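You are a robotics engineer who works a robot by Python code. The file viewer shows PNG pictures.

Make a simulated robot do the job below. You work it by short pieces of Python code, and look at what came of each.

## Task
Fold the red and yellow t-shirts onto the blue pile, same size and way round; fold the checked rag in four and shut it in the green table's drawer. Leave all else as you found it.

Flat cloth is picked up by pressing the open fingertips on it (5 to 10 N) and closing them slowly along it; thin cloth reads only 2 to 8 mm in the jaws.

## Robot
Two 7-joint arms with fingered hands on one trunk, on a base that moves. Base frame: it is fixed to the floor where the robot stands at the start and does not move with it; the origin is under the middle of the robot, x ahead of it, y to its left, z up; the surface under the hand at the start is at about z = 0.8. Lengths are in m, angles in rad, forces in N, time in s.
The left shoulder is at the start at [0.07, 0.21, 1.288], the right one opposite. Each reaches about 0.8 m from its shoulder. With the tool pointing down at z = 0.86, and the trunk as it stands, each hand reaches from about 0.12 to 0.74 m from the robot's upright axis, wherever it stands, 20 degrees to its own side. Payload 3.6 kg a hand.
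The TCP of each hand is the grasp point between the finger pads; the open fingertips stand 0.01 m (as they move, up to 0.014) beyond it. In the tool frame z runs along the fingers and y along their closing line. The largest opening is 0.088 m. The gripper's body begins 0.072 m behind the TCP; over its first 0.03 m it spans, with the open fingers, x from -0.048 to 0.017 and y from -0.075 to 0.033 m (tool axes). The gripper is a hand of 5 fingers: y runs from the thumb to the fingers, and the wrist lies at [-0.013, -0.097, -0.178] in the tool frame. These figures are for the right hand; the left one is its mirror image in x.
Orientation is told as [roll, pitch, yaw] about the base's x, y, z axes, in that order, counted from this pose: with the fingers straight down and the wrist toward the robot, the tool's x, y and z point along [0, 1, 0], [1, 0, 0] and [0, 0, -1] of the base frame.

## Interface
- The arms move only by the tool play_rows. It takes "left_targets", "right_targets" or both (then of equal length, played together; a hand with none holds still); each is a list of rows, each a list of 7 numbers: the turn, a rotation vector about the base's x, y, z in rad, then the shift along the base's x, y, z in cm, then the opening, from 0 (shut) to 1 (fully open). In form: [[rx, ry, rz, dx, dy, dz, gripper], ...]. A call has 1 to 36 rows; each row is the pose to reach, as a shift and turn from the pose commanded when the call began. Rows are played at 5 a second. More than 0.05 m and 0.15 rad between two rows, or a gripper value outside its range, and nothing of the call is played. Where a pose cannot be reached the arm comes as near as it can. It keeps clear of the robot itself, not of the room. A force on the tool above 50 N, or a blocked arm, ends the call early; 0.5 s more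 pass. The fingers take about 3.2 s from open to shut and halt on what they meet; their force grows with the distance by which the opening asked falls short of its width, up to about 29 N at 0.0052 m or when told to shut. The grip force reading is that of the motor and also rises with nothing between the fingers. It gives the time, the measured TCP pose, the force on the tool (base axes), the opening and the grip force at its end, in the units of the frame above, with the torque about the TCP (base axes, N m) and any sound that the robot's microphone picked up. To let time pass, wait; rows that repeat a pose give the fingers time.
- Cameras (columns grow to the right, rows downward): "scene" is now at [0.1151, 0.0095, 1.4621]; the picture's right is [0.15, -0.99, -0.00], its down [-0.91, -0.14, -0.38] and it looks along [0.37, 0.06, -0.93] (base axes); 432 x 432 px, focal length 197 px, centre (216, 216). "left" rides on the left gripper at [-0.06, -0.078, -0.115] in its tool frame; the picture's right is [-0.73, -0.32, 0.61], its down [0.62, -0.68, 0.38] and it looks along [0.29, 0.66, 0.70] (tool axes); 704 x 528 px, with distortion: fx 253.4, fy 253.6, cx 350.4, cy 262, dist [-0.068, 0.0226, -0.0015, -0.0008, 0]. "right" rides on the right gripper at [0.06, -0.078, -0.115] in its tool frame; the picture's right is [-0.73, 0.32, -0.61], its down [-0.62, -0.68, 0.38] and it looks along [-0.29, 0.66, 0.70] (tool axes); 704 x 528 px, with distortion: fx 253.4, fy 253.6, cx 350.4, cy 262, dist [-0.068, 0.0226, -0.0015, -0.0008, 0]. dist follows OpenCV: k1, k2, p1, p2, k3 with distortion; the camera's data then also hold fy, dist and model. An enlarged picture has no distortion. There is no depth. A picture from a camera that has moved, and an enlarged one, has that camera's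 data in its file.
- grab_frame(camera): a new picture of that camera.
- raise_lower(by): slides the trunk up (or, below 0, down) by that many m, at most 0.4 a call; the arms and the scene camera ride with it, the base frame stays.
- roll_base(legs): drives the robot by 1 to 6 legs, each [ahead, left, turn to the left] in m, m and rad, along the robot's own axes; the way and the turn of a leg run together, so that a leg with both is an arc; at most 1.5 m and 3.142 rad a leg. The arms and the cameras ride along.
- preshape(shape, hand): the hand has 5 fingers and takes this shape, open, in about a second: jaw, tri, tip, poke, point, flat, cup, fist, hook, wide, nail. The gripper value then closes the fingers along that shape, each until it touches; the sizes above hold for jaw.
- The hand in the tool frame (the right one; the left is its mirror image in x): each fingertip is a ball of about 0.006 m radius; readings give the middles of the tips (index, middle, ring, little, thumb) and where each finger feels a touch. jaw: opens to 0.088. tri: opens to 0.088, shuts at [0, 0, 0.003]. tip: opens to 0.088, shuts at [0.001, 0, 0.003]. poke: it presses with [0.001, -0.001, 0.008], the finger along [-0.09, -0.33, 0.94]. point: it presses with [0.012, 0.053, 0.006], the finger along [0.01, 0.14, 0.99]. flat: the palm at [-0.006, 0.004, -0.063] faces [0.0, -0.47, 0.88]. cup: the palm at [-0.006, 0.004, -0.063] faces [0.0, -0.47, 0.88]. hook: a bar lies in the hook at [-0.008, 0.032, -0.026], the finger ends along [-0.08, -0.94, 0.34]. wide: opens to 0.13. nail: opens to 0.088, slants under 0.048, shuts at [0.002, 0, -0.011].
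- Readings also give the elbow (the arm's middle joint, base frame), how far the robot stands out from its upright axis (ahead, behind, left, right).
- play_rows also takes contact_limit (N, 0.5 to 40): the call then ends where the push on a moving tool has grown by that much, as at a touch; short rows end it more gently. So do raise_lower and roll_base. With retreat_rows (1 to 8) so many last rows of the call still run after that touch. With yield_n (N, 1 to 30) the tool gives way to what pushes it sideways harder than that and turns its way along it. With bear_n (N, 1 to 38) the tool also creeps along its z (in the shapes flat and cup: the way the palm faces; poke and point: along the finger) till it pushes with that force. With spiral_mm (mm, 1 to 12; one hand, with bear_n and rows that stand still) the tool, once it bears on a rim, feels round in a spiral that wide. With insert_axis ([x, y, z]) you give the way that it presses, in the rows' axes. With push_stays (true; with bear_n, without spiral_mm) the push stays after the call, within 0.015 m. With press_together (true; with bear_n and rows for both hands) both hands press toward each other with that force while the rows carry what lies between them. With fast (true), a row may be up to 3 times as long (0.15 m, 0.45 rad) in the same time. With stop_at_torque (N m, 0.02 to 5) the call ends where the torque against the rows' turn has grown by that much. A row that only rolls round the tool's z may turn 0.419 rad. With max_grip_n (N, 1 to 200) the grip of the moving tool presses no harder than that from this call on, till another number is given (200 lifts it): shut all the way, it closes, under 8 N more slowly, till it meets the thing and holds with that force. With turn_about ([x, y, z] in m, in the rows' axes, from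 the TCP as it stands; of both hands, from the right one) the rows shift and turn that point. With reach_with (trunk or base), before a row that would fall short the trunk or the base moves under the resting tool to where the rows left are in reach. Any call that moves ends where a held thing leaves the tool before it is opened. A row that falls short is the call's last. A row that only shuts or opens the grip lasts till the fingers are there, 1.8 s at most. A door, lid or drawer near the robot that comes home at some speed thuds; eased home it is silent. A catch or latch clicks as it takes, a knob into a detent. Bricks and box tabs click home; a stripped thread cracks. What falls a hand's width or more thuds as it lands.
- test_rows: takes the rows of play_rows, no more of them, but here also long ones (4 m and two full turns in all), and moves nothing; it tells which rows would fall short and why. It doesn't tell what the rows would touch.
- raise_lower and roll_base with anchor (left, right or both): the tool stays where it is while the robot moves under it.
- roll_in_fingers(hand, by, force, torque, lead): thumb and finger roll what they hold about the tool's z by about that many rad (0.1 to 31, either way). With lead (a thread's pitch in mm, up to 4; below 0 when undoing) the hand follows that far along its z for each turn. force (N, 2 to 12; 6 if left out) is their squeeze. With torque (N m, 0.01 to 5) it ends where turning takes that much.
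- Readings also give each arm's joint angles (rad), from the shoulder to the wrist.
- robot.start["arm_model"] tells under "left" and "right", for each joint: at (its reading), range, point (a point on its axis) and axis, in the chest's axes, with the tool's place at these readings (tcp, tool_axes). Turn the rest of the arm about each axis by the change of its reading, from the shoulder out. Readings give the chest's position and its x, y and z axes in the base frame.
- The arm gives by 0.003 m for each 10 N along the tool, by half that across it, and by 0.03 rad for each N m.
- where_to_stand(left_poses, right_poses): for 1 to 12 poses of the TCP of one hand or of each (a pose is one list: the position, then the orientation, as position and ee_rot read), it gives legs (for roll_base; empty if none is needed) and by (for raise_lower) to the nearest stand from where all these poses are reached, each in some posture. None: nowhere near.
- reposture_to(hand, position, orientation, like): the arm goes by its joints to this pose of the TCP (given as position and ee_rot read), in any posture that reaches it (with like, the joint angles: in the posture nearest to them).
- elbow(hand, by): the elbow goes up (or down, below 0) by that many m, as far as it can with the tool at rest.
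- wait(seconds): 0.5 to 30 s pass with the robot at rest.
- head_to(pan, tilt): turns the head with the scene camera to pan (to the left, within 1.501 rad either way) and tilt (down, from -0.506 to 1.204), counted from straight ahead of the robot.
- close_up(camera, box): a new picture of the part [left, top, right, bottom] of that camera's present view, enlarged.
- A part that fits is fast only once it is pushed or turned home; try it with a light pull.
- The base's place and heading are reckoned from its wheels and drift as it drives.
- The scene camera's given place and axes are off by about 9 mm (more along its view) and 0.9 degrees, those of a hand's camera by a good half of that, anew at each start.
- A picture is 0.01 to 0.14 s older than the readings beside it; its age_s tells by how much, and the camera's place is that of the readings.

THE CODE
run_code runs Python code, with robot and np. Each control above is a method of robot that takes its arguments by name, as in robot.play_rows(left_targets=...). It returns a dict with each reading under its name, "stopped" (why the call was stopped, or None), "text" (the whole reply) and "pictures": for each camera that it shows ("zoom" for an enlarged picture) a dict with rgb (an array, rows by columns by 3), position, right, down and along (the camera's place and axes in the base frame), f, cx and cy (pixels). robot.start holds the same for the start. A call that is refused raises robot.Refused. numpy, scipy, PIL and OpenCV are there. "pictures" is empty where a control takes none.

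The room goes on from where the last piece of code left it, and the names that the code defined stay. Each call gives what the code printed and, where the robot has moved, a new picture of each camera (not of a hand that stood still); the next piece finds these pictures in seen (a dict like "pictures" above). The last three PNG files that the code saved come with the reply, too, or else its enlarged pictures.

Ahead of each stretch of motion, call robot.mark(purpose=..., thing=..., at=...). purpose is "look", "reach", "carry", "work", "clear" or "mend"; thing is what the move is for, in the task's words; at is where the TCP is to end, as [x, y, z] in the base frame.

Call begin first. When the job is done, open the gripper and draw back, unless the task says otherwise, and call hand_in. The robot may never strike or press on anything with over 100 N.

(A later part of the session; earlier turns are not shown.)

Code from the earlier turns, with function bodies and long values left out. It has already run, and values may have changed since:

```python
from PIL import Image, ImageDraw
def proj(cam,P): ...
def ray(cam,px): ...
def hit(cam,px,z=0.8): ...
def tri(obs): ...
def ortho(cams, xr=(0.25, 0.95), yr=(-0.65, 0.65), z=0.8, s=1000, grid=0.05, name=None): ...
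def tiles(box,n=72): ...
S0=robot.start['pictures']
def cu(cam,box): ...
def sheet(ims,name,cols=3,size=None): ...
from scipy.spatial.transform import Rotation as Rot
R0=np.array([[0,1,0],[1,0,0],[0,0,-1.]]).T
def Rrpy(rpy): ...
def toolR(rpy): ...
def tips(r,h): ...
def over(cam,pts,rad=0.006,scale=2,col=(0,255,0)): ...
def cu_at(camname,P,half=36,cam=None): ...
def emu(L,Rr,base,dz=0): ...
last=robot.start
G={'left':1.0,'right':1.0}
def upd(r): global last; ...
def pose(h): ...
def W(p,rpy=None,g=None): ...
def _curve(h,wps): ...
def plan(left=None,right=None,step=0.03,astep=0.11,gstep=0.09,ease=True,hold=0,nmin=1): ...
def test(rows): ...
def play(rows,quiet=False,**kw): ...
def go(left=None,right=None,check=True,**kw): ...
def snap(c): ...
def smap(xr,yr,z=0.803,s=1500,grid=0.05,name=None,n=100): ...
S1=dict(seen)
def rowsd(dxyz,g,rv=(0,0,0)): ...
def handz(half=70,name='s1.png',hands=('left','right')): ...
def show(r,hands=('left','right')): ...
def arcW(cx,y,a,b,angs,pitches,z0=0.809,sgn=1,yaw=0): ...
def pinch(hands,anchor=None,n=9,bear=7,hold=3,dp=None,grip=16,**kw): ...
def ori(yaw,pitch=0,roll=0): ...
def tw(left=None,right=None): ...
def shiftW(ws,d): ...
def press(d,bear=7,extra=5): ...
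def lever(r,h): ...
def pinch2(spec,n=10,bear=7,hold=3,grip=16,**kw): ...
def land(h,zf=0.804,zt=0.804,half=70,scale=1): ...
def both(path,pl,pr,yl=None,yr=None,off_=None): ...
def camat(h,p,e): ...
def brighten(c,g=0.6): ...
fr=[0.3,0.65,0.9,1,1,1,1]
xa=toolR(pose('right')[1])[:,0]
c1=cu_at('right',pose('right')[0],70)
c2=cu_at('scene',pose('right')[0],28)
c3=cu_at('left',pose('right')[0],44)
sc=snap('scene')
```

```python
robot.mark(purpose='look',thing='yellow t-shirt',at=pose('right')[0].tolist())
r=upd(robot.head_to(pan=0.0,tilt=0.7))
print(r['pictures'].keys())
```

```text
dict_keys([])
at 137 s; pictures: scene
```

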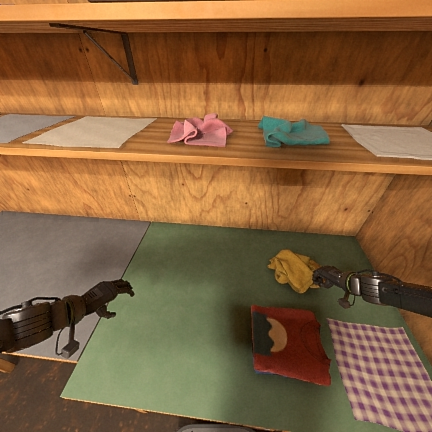

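```python
sc=seen['scene']; print(sc['position'],sc['along'])
th=-0.097; ud=np.array([np.cos(th),np.sin(th),0]); vd=np.array([-np.sin(th),np.cos(th),0])
def hitu(cam,px,u):
    d=ray(cam,px); p=np.array(cam['position']); return p+d*(u-p@ud)/(d@ud)
print('table back',hit(sc,(216,227),0.8)@ud, 'front',hit(sc,(216,417),0.8)@ud)
for uw in(1.0,1.02):
    P=hitu(sc,(245,120),uw); print('shelf back',P)
    Q=hit(sc,(245,158),P[2]); print('front top',Q,Q@ud,'lower edge',hitu(sc,(245,166),Q@ud))
    print('upper shelf',hitu(sc,(245,32),uw),hitu(sc,(245,17),Q@ud))
for u in(0.68,0.72,0.76): print(u,hitu(S1['scene'],(350,11),u)[2],hitu(sc,(245,166),u)[2])
```

```text
[0.236  0.156  1.5308] [ 0.7627  0.0065 -0.6467]
table back 0.9860411605788834 front 0.27298700703840023
shelf back [1.01028037 0.0571125  1.33283595]
front top [0.68290398 0.09097905 1.33283595] 0.6708826388991639 lower edge [0.68271752 0.0890628  1.31244328]
upper shelf [1.01242456 0.07914816 1.56733856] [0.68506869 0.11322567 1.56958363]
shelf back [1.03012817 0.05457763 1.32776136]
front top [0.69435986 0.08931231 1.32776136] 0.6824460865799266 lower edge [0.69416862 0.08734694 1.30684595]
upper shelf [1.03232732 0.07717815 1.56827518] [0.69658006 0.1121292  1.5705778 ]
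0.68 1.313650383371676 1.30802998925473
0.72 1.299141297608709 1.2886678461974754
0.76 1.2846322118457416 1.2693057031402208
at 137 s; pictures: none, as the robot has not moved
```

```python
robot.mark(purpose='carry',thing='yellow t-shirt',at=[0.55,0.2,1.39])
Rr=[W([0.65,-0.185,1.02],ori(0.42,-0.45)),W([0.665,-0.11,1.15],ori(0.45,-0.75)),W([0.665,0.05,1.2],ori(0.55,-0.9)),W([0.62,0.19,1.24],ori(0.7,-0.95)),W([0.55,0.22,1.31],ori(0.8,-1.0))]
print(tw(right=Rr))
r=go(right=Rr[:2],step=0.025); print(r['stands out'])
c1=cu_at('left',pose('right')[0]+[0,0,-0.15],130); c2=cu_at('scene',pose('right')[0]+[0,0,-0.17],60)
sheet([c1,c2],'s1.png',cols=2,size=1.3)
```

```text
every row is in reach
t 140.5 stopped None
  right [0.6652, -0.1098, 1.1502] [0.002, -0.747, 0.449] F [0.1, -0.5, -0.2] Tq [0.05, 0.04, -0.04] w 0.0065 g 20.2 elb [0.243, -0.346, 1.26]
    tips [[0.0034, 0.0094, 0.0031], [-0.0092, 0.0072, 0.0019], [-0.0227, 0.0047, 0.0001], [-0.0355, 0.0077, -0.0105], [0.0016, 0.0046, -0.0031]]
[0.6, 0.27, 0.58, 0.57]
at 141 s; pictures: scene, right, s1.png
```

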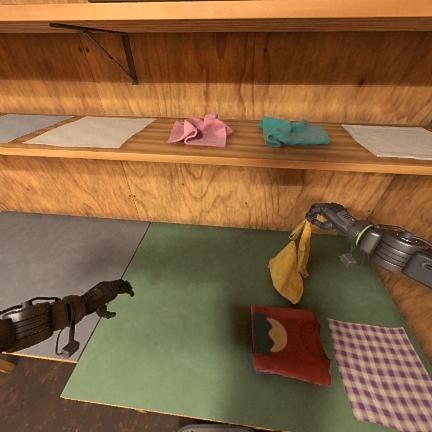

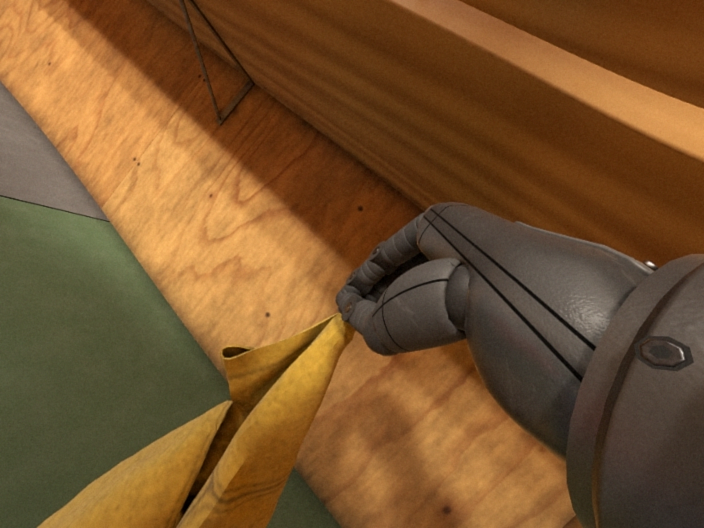

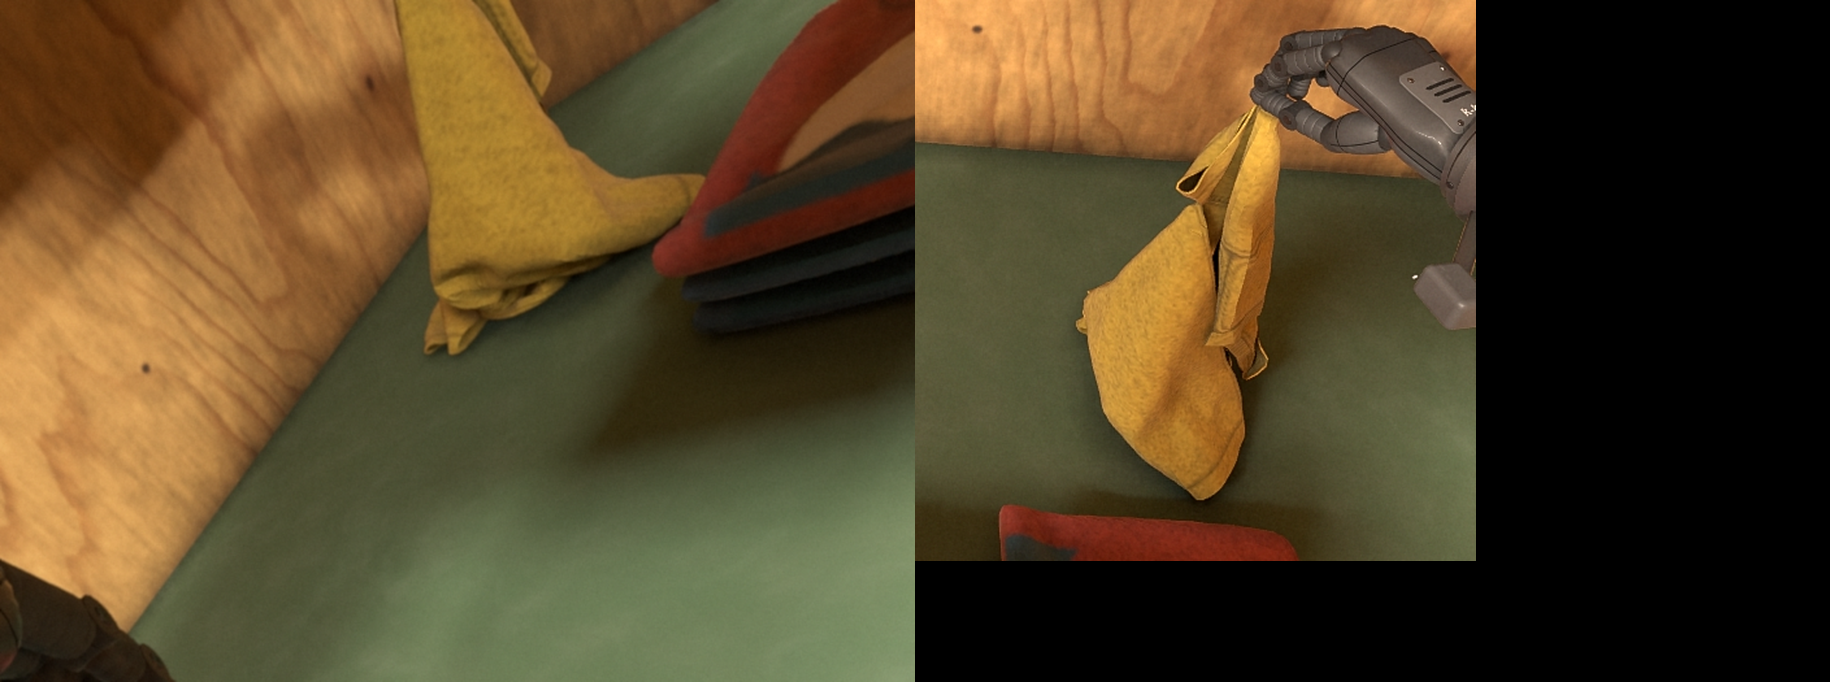

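```python
Rr=[W([0.685,0.03,1.2],ori(0.55,-0.9)),W([0.655,0.18,1.215],ori(0.7,-0.95)),W([0.58,0.235,1.26],ori(0.8,-1.0)),W([0.55,0.24,1.32],ori(0.8,-1.05))]
r=go(right=Rr,step=0.025)
r=upd(robot.raise_lower(by=0.08)); show(r)
P=pose('right')[0]
c1=cu_at('left',P+[0,0,-0.4],200); c2=cu_at('scene',P+[0,0,-0.2],100)
sheet([c1,c2],'s1.png',cols=2,size=1.5)
```

```text
t 146.4 stopped None
  right [0.5496, 0.2397, 1.3203] [0.002, -1.049, 0.798] F [-0.6, -0.7, 0.0] Tq [0.02, 0.1, -0.15] w 0.0065 g 19.7 elb [0.419, -0.187, 1.216]
    tips [[0.0034, 0.0094, 0.0031], [-0.0092, 0.0072, 0.0019], [-0.0227, 0.0047, 0.0001], [-0.0355, 0.0077, -0.0105], [0.0016, 0.0046, -0.0031]]
t 148.0 stopped None
  left [0.5005, 0.421, 1.0593] [0.0, -0.293, -0.606] F [0.4, 0.2, 0.1] Tq [-0.03, 0.05, -0.05] w 0.0524 g 0.0 elb [0.191, 0.669, 1.354]
    tips [[-0.0056, 0.0319, 0.0044], [0.01, 0.0332, 0.0036], [0.0244, 0.0327, 0.0002], [0.0362, 0.034, -0.0105], [-0.0005, -0.0336, 0.0029]]
  right [0.5498, 0.2401, 1.3997] [0.002, -1.049, 0.798] F [-0.4, -0.5, 0.2] Tq [-0.02, 0.11, -0.15] w 0.0065 g 19.8 elb [0.419, -0.188, 1.299]
    tips [[0.0034, 0.0094, 0.0031], [-0.0092, 0.0072, 0.0019], [-0.0227, 0.0047, 0.0001], [-0.0355, 0.0077, -0.0105], [0.0016, 0.0046, -0.0031]]
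at 149 s; pictures: scene, right, left
```

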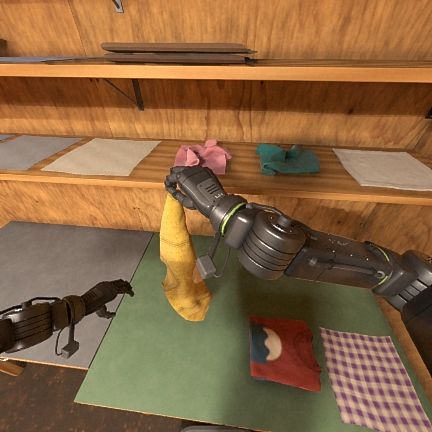

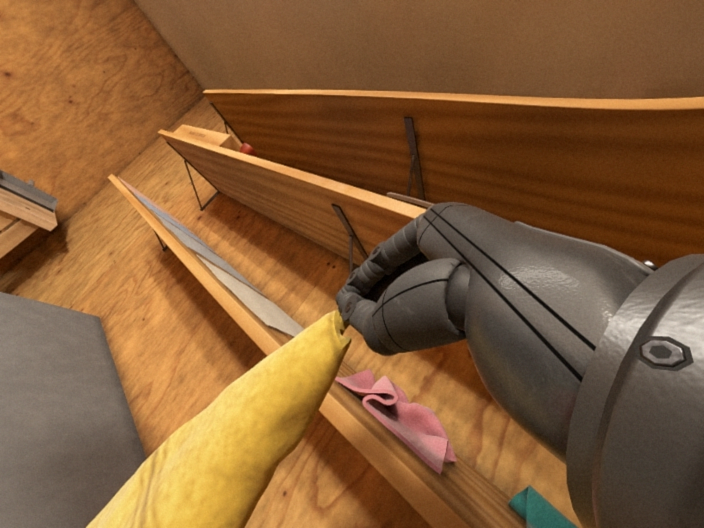

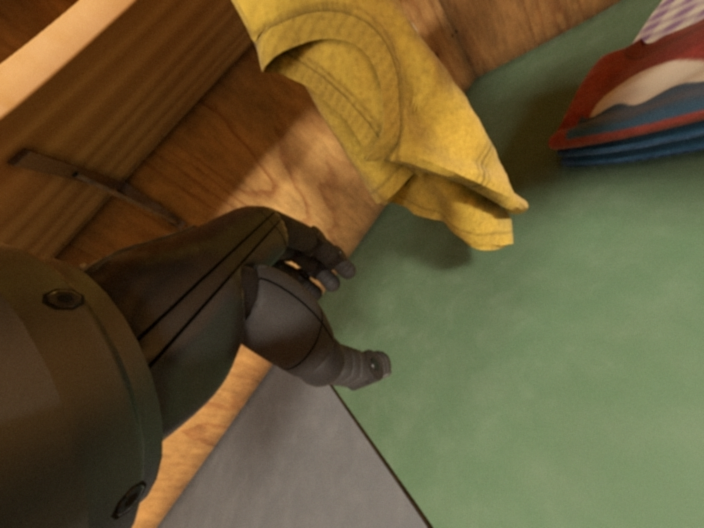

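```python
a=cu('scene',[140,180,220,260]); b=cu('scene',[150,245,230,325])
sheet([a,b],'s1.png',cols=2,size=2)
c=cu('left',[220,0,560,255])
Image.fromarray(c['rgb']).resize((1408,1056),Image.LANCZOS).save('s2.png')
d=cu('right',[60,280,390,528]); Image.fromarray(d['rgb']).save('s3.png')
HY=dict(a=a,b=b,c=c,d=d)
print(seen['left']['position'],seen['left']['along'],seen['left']['right'],seen['left']['down'],seen['scene']['position'])
```

```text
[0.3771 0.4329 1.1475] [ 0.8474 -0.2351 -0.476 ] [-0.5233 -0.5211 -0.6743] [-0.0895  0.8204 -0.5646] [0.2366 0.1578 1.6104]
at 151 s; pictures: s1.png, s2.png, s3.png
```

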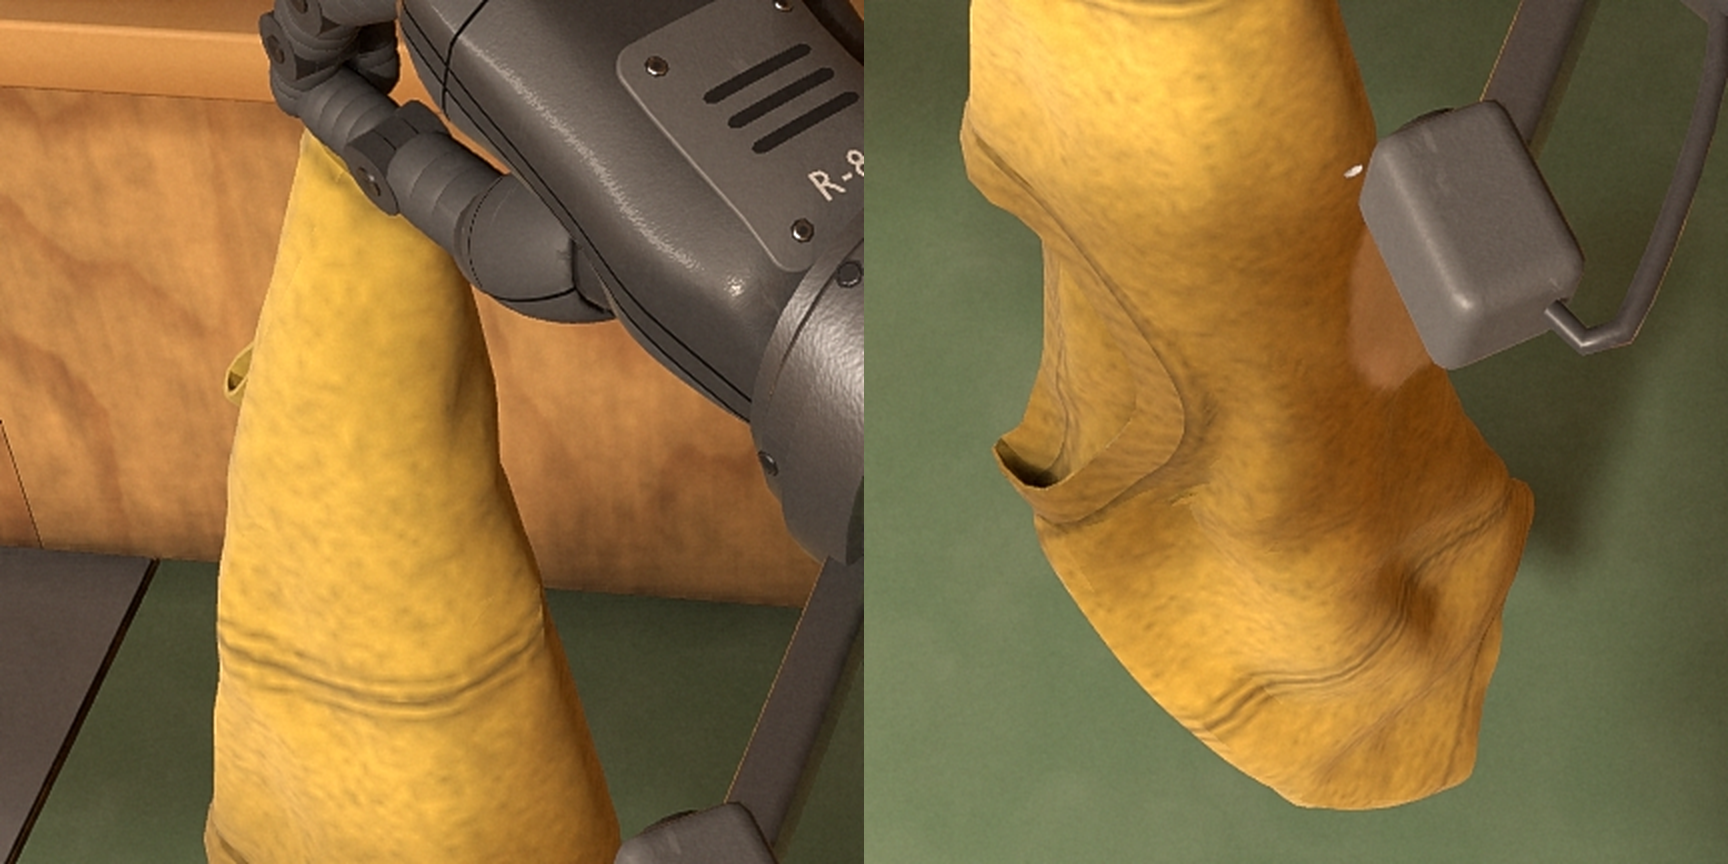

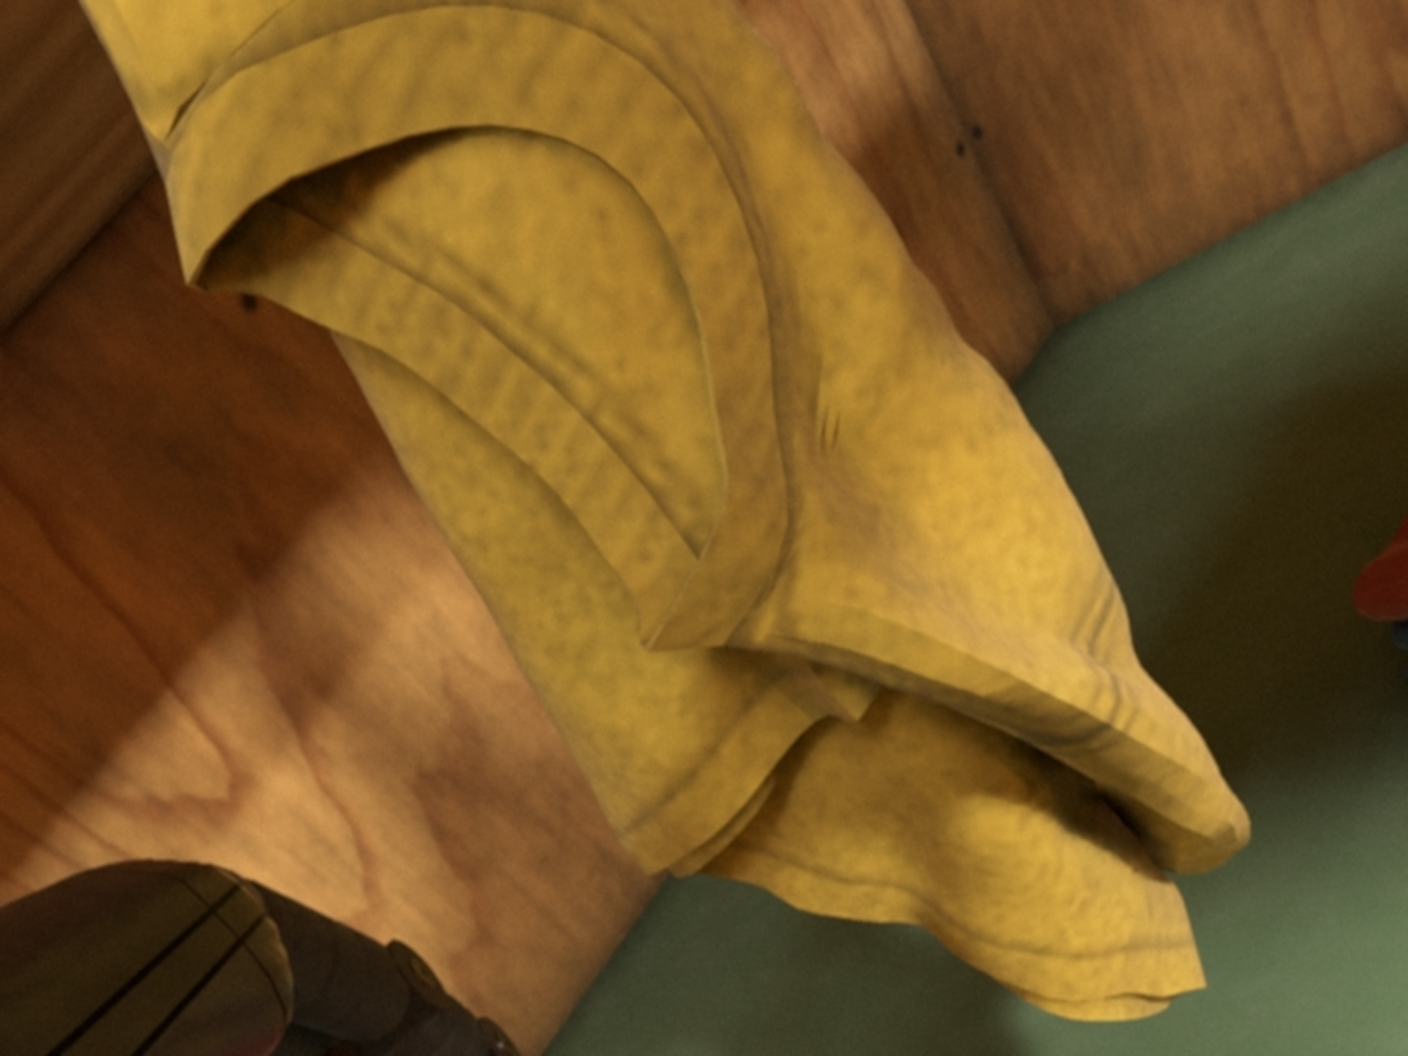

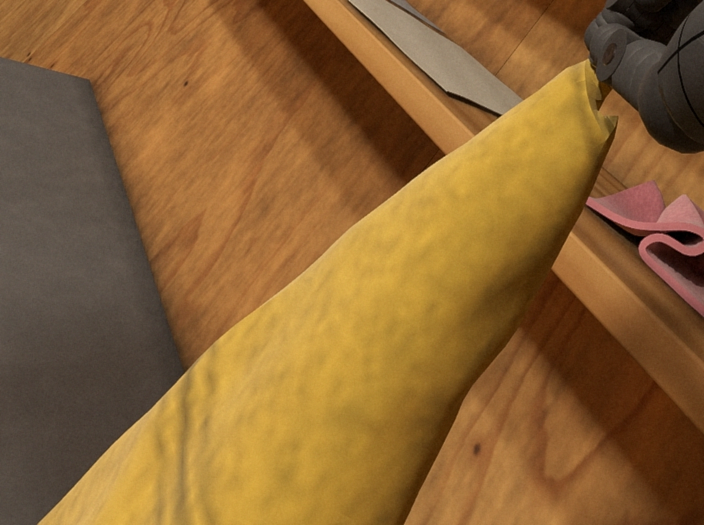

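```python
a,b,c,d=HY['a'],HY['b'],HY['c'],HY['d']
def T2(pb,pc): 
    P,e=tri([(b,((pb[0]-864)/2,pb[1]/2)),(c,(pc[0]/2,pc[1]/2))]); return np.round(P,4),round(e[0],4)
print('collar tip 1',T2((968,178),(190,287)))
print('collar tip 2',T2((995,450),(648,648)))
print('collar base 2',T2((1037,525),(728,646)))
print('shoulder 2',T2((1200,730),(1095,755)))
print('cuff2 top',T2((1300,803),(1190,872)))
print('front neck low',T2((1135,400),(620,175)))
print('shoulder1',tri([(a,(109,325)),(d,(205,360))]))
for px in[(650,875),(860,720),(1203,988)]:
    dd=ray(c,(px[0]/2,px[1]/2)); print(px,[np.round(np.array(c['position'])+dd*t,3) for t in(0.25,0.3,0.35,0.4)])
```

```text
collar tip 1 (array([0.5591, 0.3129, 1.1803]), 0.0039)
collar tip 2 (array([0.5336, 0.3126, 1.091 ]), 0.0016)
collar base 2 (array([0.5226, 0.303 , 1.0794]), 0.0022)
shoulder 2 (array([0.501 , 0.2644, 1.0049]), 0.0005)
cuff2 top (array([0.5087, 0.2427, 0.9428]), 0.0021)
front neck low (array([0.5193, 0.2676, 1.144 ]), 0.0012)
shoulder1 (array([0.55818315, 0.29354055, 1.26082971]), [0.00010762148057841557, 0.00010762148057815907])
(650, 875) [array([0.574, 0.321, 1.041]), array([0.613, 0.299, 1.02 ]), array([0.652, 0.276, 0.999]), array([0.692, 0.254, 0.978])]
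(860, 720) [array([0.537, 0.276, 1.037]), array([0.569, 0.245, 1.015]), array([0.601, 0.213, 0.993]), array([0.633, 0.182, 0.971])]
(1203, 988) [array([0.482, 0.297, 0.966]), array([0.503, 0.27 , 0.93 ]), array([0.524, 0.242, 0.894]), array([0.545, 0.215, 0.857])]
at 151 s; pictures: none, as the robot has not moved
```

```python
robot.mark(purpose='reach',thing='yellow t-shirt',at=[0.503,0.248,1.008])
def oriM(z,y):
    z=np.array(z,float); z/=np.linalg.norm(z); y=np.array(y,float); y-=z*(y@z); y/=np.linalg.norm(y)
    return Rot.from_matrix(np.c_[np.cross(y,z),y,z]@R0.T).as_euler('xyz')
eL=oriM([0,-1,-0.05],[1,0,0]); print(eL)
L=[W([0.497,0.315,1.008],eL,0.5)]
print(tw(L+[W([0.503,0.248,1.008],eL,0.5)]))
r=go(left=L,step=0.025,astep=0.12,hold=1)
Sh=np.array([0.501,0.2644,1.005])
c1=cu_at('left',Sh,130); c2=cu_at('scene',Sh,36)
Tl=tips(last,'left')+[0.005,-0.066,0]
sheet([over(c1,list(Tl[[0,1,2,4]])+[Sh],0.003,1),over(c2,list(Tl[[0,1,2,4]])+[Sh],0.003,1)],'s1.png',cols=2,size=1.35)
```

```text
[-1.52083793  0.          0.        ]
every row is in reach
t 154.2 stopped None
  left [0.497, 0.3143, 1.0086] [-1.52, 0.004, 0.007] F [0.6, -0.4, 2.6] Tq [0.28, 0.27, -0.04] w 0.0445 g 0.1 elb [0.266, 0.607, 1.241]
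    tips [[-0.0049, 0.0287, 0.0031], [0.0101, 0.0294, 0.0037], [0.0226, 0.0295, 0.0002], [0.0357, 0.0308, -0.0096], [-0.0001, -0.0286, 0.0036]]
at 154 s; pictures: scene, left, s1.png
```

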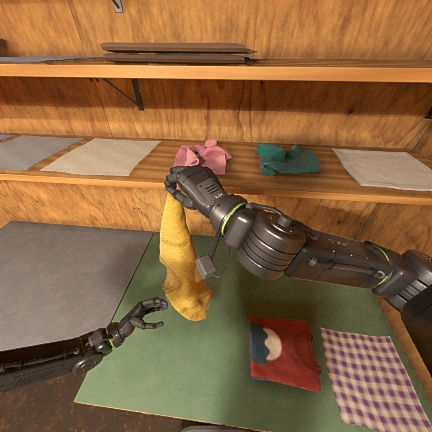

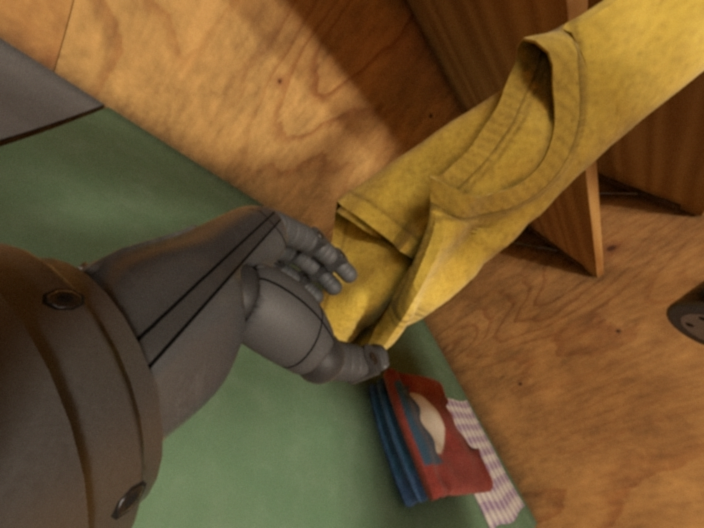

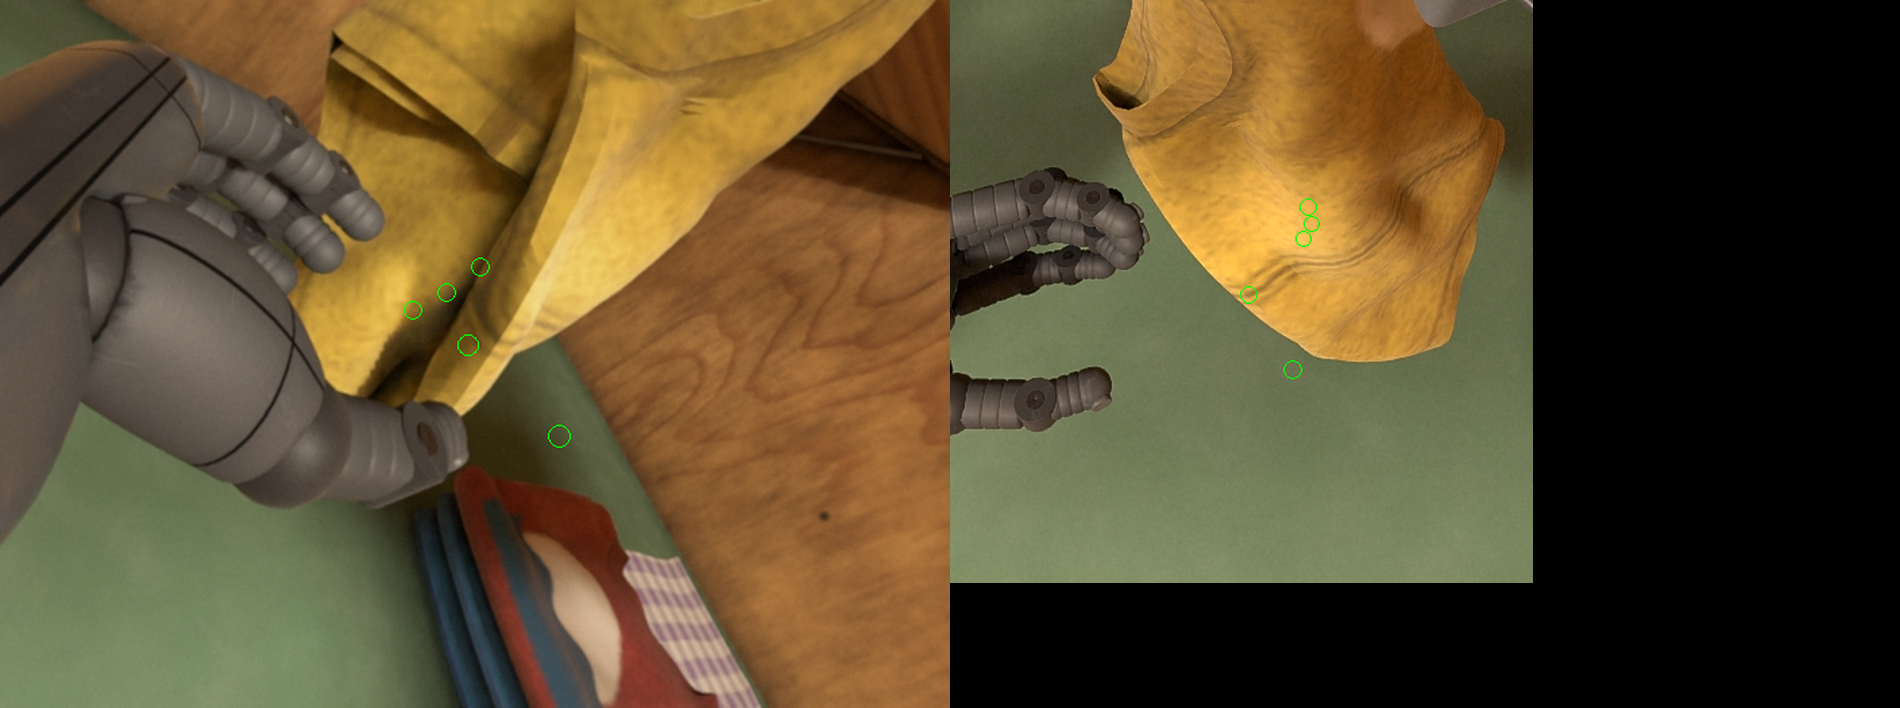

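```python
r=go(left=[W([0.499,0.243,1.012],eL,0.5)],step=0.016,hold=1)
c1=cu_at('left',pose('left')[0],80); c2=cu_at('scene',pose('left')[0],30)
g0=G['left']; n=9
r=play(dict(left_targets=[rowsd([0,0,0],g0*(1-k/n)) for k in range(1,n+1)]+[rowsd([0,0,0],0)]*2),max_grip_n=20)
c3=cu_at('left',pose('left')[0],80); c4=cu_at('scene',pose('left')[0],30)
sheet([c1,c2,c3,c4],'s1.png',cols=2)
```

```text
t 156.4 stopped None
  left [0.4988, 0.243, 1.0121] [-1.522, 0.002, 0.0] F [1.3, 0.0, 3.3] Tq [0.34, 0.29, -0.16] w 0.0445 g 0.1 elb [0.274, 0.585, 1.216]
    tips [[-0.0049, 0.0287, 0.0031], [0.0101, 0.0294, 0.0037], [0.0226, 0.0295, 0.0002], [0.0357, 0.0308, -0.0096], [-0.0001, -0.0286, 0.0036]]
t 161.0 stopped None
  left [0.4989, 0.2427, 1.0124] [-1.522, 0.002, 0.002] F [1.08, -0.06, 3.19] Tq [0.32, 0.29, -0.13] w 0.0071 g 20.2 elb [0.274, 0.585, 1.216]
    tips [[-0.0044, 0.0096, 0.0032], [0.009, 0.0091, 0.002], [0.0231, 0.0058, -0.0004], [0.0361, 0.0084, -0.0104], [-0.0028, -0.002, -0.0003]]
at 162 s; pictures: scene, left, s1.png
```

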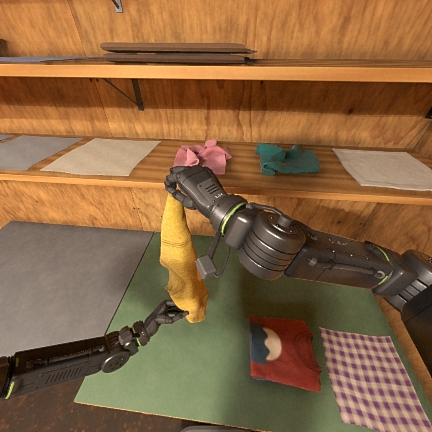

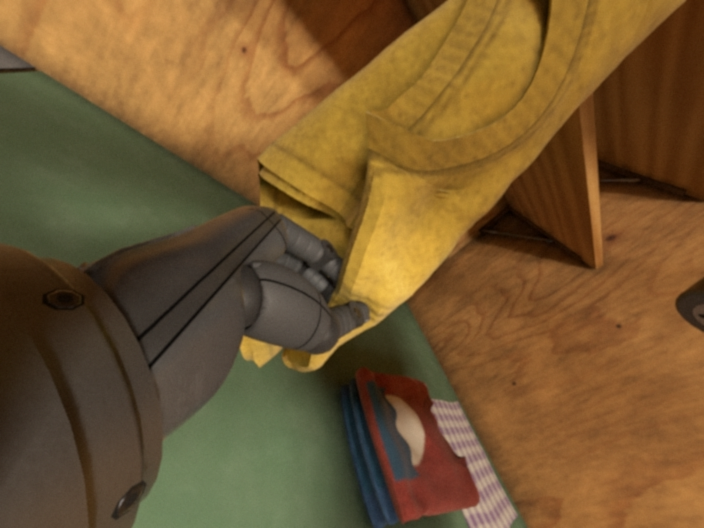

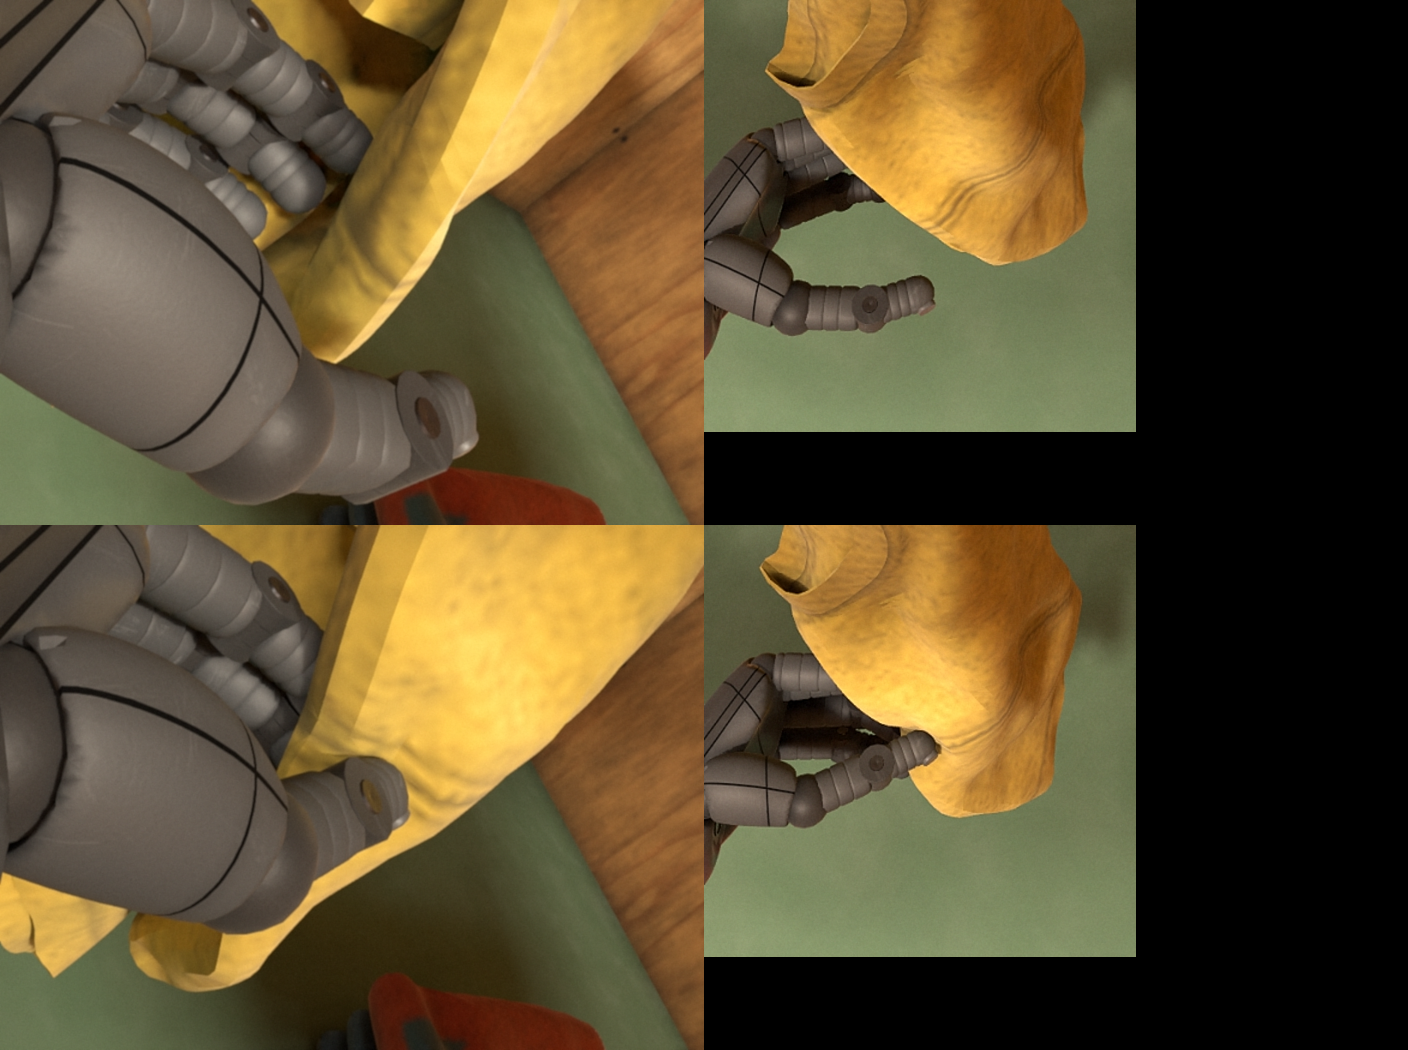

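```python
robot.mark(purpose='work',thing='yellow t-shirt',at=[0.51,0.44,1.29])
L=[W([0.502,0.33,1.05],[-1.25,0,0]),W([0.508,0.41,1.15],[-0.95,-0.05,0]),W([0.51,0.44,1.29],[-0.75,-0.15,0])]
Rr=[W([0.54,0.19,1.385],ori(0.65,-1.0)),W([0.525,0.11,1.335],ori(0.45,-0.95,0.1)),W([0.51,0.075,1.235],ori(0.3,-0.85,0.2))]
for l,r_ in zip(L,Rr): print(np.linalg.norm(l[0]-r_[0]))
r=go(L,Rr,step=0.022,hold=2); print(r['stands out'])
a=cu('scene',[60,150,300,390]); Image.fromarray(a['rgb']).resize((1080,1080),Image.LANCZOS).save('s1.png')
```

```text
0.36506026899677807
0.352865413436908
0.36912057650583496
Traceback (most recent call last):
  File "code67", line 6, in <module>
    r=go(L,Rr,step=0.022,hold=2); print(r['stands out'])
  File "code7", line 69, in go
    if not t.startswith('every row is in reach'): raise RuntimeError(t)
                                                  ^^^^^^^^^^^^^^^^^^^^^
RuntimeError: right hand would fall short: row 7, 8, 9, 10, 11, 12, 13, 14, 15, 16, 17, 18, 19, 20, 21 (row 7: joint 4 at its end (1 is at the shoulder); short by 0.011 m and 0.017 rad; the last pose is in reach with the trunk moved by -0.3 m; with reach_with the robot looks for a place from which the rows are in reach)
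at 162 s; pictures: scene
```

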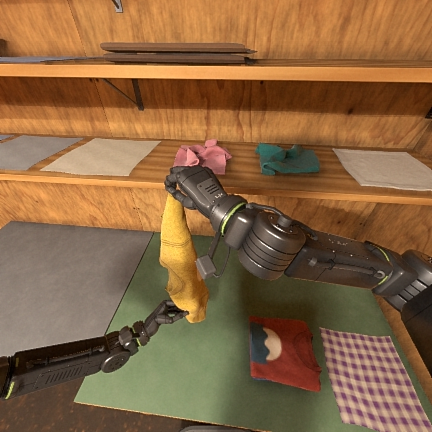

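```python
def cur(h): p,e=pose(h); return [W(p,e)]
Rr=[W([0.55,0.19,1.385],ori(0.7,-1.0)),W([0.545,0.115,1.335],ori(0.6,-0.95,0.1)),W([0.54,0.08,1.235],ori(0.5,-0.85,0.2))]
L=[W([0.505,0.33,1.05],[-1.25,0,0]),W([0.52,0.41,1.15],[-0.95,-0.05,0]),W([0.54,0.445,1.29],[-0.75,-0.15,0])]
for d in[(-0.05,0,0),(-0.1,0,0),(-0.05,0.1,0),(-0.1,0.1,0),(-0.08,0.13,0)]:
    print(d,tw(shiftW(cur('left')+L,d),shiftW(cur('right')+Rr,d)))
```

```text
(-0.05, 0, 0) left hand would fall short: row 4 (row 4: joint 3, 7 at its end (1 is at the shoulder); short by 0.074 m and 0.105 rad; another posture of the arm reaches the last pose; with reach_with the robot looks for a place from which the rows are in reach)
(-0.1, 0, 0) left hand would fall short: row 4 (row 4: joint 3, 7 at its end (1 is at the shoulder); short by 0.013 m and 0.017 rad; another posture of the arm reaches the last pose; with reach_with the robot looks for a place from which the rows are in reach)
(-0.05, 0.1, 0) every row is in reach
(-0.1, 0.1, 0) every row is in reach
(-0.08, 0.13, 0) every row is in reach
at 162 s; pictures: scene
```

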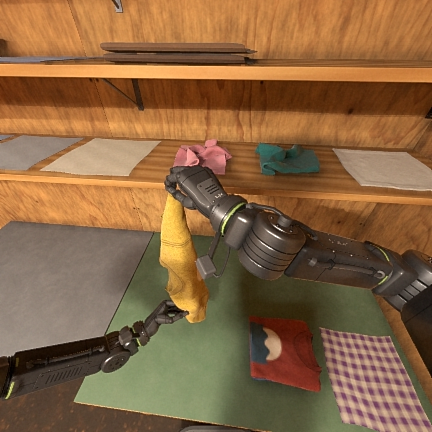

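```python
r=upd(robot.roll_base(legs=[[-0.06,0.11,0.0]])); show(r); print(r['robot x, y, heading'])
Rr=[W([0.51,0.28,1.385],ori(0.7,-1.0)),W([0.53,0.175,1.335],ori(0.6,-0.95,0.1)),W([0.535,0.11,1.235],ori(0.5,-0.85,0.2))]
L=[W([0.46,0.415,1.05],[-1.25,0,0]),W([0.50,0.47,1.15],[-0.95,-0.05,0]),W([0.535,0.475,1.29],[-0.75,-0.15,0])]
for l,r_ in zip(L,Rr): print(np.linalg.norm(l[0]-r_[0]))
r=go(L,Rr,step=0.022,hold=2); print(r['stands out'])
a=cu('scene',[90,150,330,390]); Image.fromarray(a['rgb']).resize((1080,1080),Image.LANCZOS).save('s1.png')
```

```text
t 163.9 stopped None
  left [0.4359, 0.3539, 1.0124] [-1.524, 0.0, 0.004] F [1.5, -1.0, 3.0] Tq [0.31, 0.25, -0.11] w 0.0054 g 20.4 elb [0.211, 0.694, 1.216]
    tips [[-0.0057, 0.0114, 0.0048], [0.009, 0.0091, 0.002], [0.0233, 0.0041, 0.0005], [0.0357, 0.0071, -0.0099], [-0.0028, -0.002, -0.0003]]
  right [0.4871, 0.3523, 1.401] [-0.003, -1.049, 0.805] F [-0.6, -0.8, 0.3] Tq [0.0, 0.1, -0.14] w 0.0065 g 19.5 elb [0.36, -0.078, 1.299]
    tips [[0.0034, 0.0094, 0.0031], [-0.0092, 0.0072, 0.0019], [-0.0227, 0.0047, 0.0001], [-0.0355, 0.0077, -0.0105], [0.0016, 0.0046, -0.0031]]
[0.028, 0.2616, 0.016]
0.3646230930700906
0.3494996423460259
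0.36912057650583496
Traceback (most recent call last):
  File "code69", line 6, in <module>
    r=go(L,Rr,step=0.022,hold=2); print(r['stands out'])
  File "code7", line 69, in go
    if not t.startswith('every row is in reach'): raise RuntimeError(t)
                                                  ^^^^^^^^^^^^^^^^^^^^^
RuntimeError: left hand would fall short: row 13, 14, 15, 16, 17, 18, 19, 20 (row 13: joint 3 at its end (1 is at the shoulder); short by 0.004 m and 0.0 rad; another posture of the arm reaches the last pose; with reach_with the robot looks for a place from which the rows are in reach)
at 164 s; pictures: scene, right, left
```

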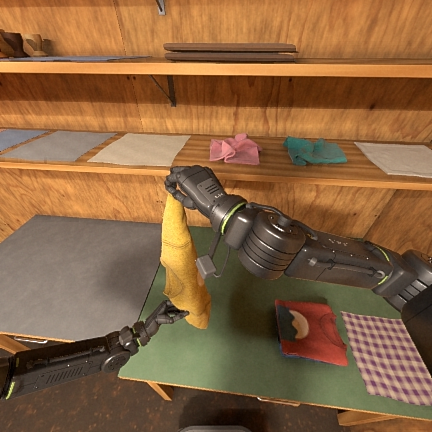

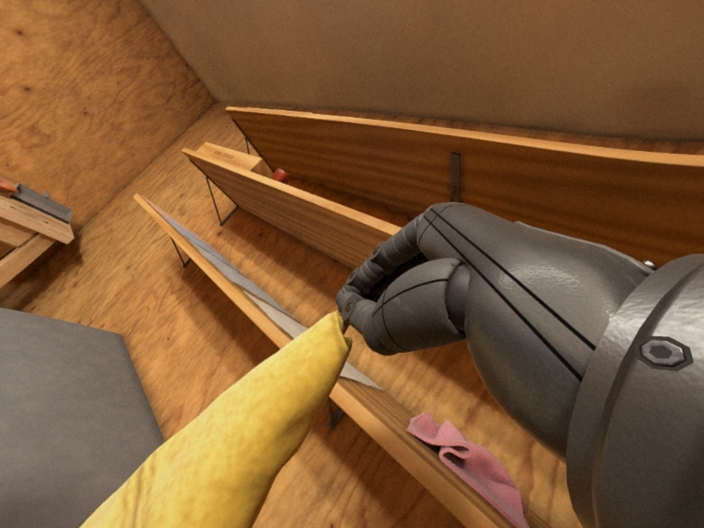

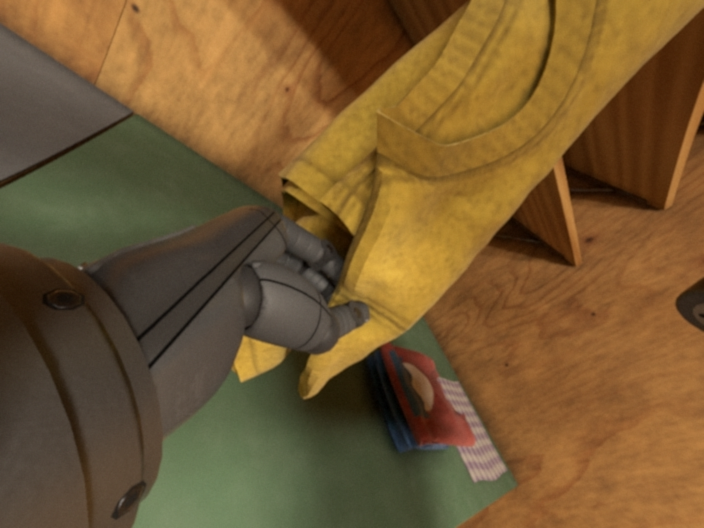

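```python
print(last['left_joint angles'],last['right_joint angles'])
for e2,e3,z3,y3 in [([-1.05,-0.25,0],[-0.95,-0.5,0],1.29,0.475),([-1.2,-0.1,0],[-1.1,-0.2,0],1.29,0.475),([-0.95,-0.3,0],[-0.6,-0.7,0],1.29,0.475),([-0.95,-0.05,0],[-0.75,-0.15,0],1.25,0.45),([-0.95,-0.3,0.1],[-0.75,-0.5,0.1],1.27,0.45)]:
    L=[W([0.46,0.415,1.05],[-1.3,-0.05,0]),W([0.50,y3-0.005,1.15],e2),W([0.535,y3,z3],e3)]
    print(e2,e3,test(plan(L,Rr,step=0.022))[:200])
```

```text
[0.581, 0.883, -1.604, 1.587, 0.927, 0.681, 1.424] [1.162, 0.539, -1.141, 2.328, 0.026, -0.902, 1.176]
[-1.05, -0.25, 0] [-0.95, -0.5, 0] every row is in reach
[-1.2, -0.1, 0] [-1.1, -0.2, 0] every row is in reach
[-0.95, -0.3, 0] [-0.6, -0.7, 0] every row is in reach
[-0.95, -0.05, 0] [-0.75, -0.15, 0] every row is in reach
[-0.95, -0.3, 0.1] [-0.75, -0.5, 0.1] every row is in reach
at 167 s; pictures: scene
```

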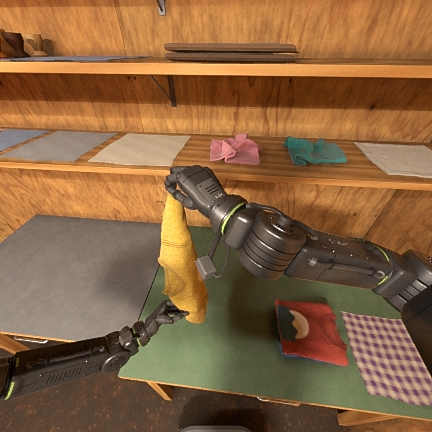

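```python
L=[W([0.46,0.415,1.05],[-1.3,-0.05,0]),W([0.50,0.47,1.15],[-1.0,-0.2,0]),W([0.535,0.478,1.28],[-0.8,-0.35,0])]
Rr=[W([0.51,0.28,1.385],ori(0.7,-1.0)),W([0.53,0.175,1.335],ori(0.6,-0.95,0.1)),W([0.535,0.108,1.225],ori(0.5,-0.85,0.2))]
r=go(L,Rr,step=0.022,hold=2); print(r['stands out'])
a=cu('scene',[90,150,330,390]); Image.fromarray(a['rgb']).resize((1080,1080),Image.LANCZOS).save('s1.png')
```

```text
t 171.4 stopped None
  left [0.5362, 0.4758, 1.2798] [-0.799, -0.351, -0.002] F [0.3, -0.33, 0.73] Tq [0.11, 0.17, -0.01] w 0.0051 g 19.7 elb [0.171, 0.771, 1.436]
    tips [[-0.0057, 0.0114, 0.0048], [0.009, 0.0091, 0.002], [0.0233, 0.0041, 0.0005], [0.036, 0.0055, -0.0098], [-0.0023, -0.0015, 0.0005]]
  right [0.5368, 0.1054, 1.2246] [0.206, -0.85, 0.492] F [-0.48, -0.5, 0.77] Tq [-0.04, 0.12, -0.08] w 0.0065 g 20.5 elb [0.1699, -0.224, 1.285]
    tips [[0.003, 0.0099, 0.0029], [-0.0092, 0.0072, 0.0019], [-0.0227, 0.0047, 0.0001], [-0.0355, 0.0077, -0.0105], [0.0016, 0.0046, -0.0031]]
[0.55, 0.27, 0.58, 0.56]
at 172 s; pictures: scene, right, left, s1.png
```

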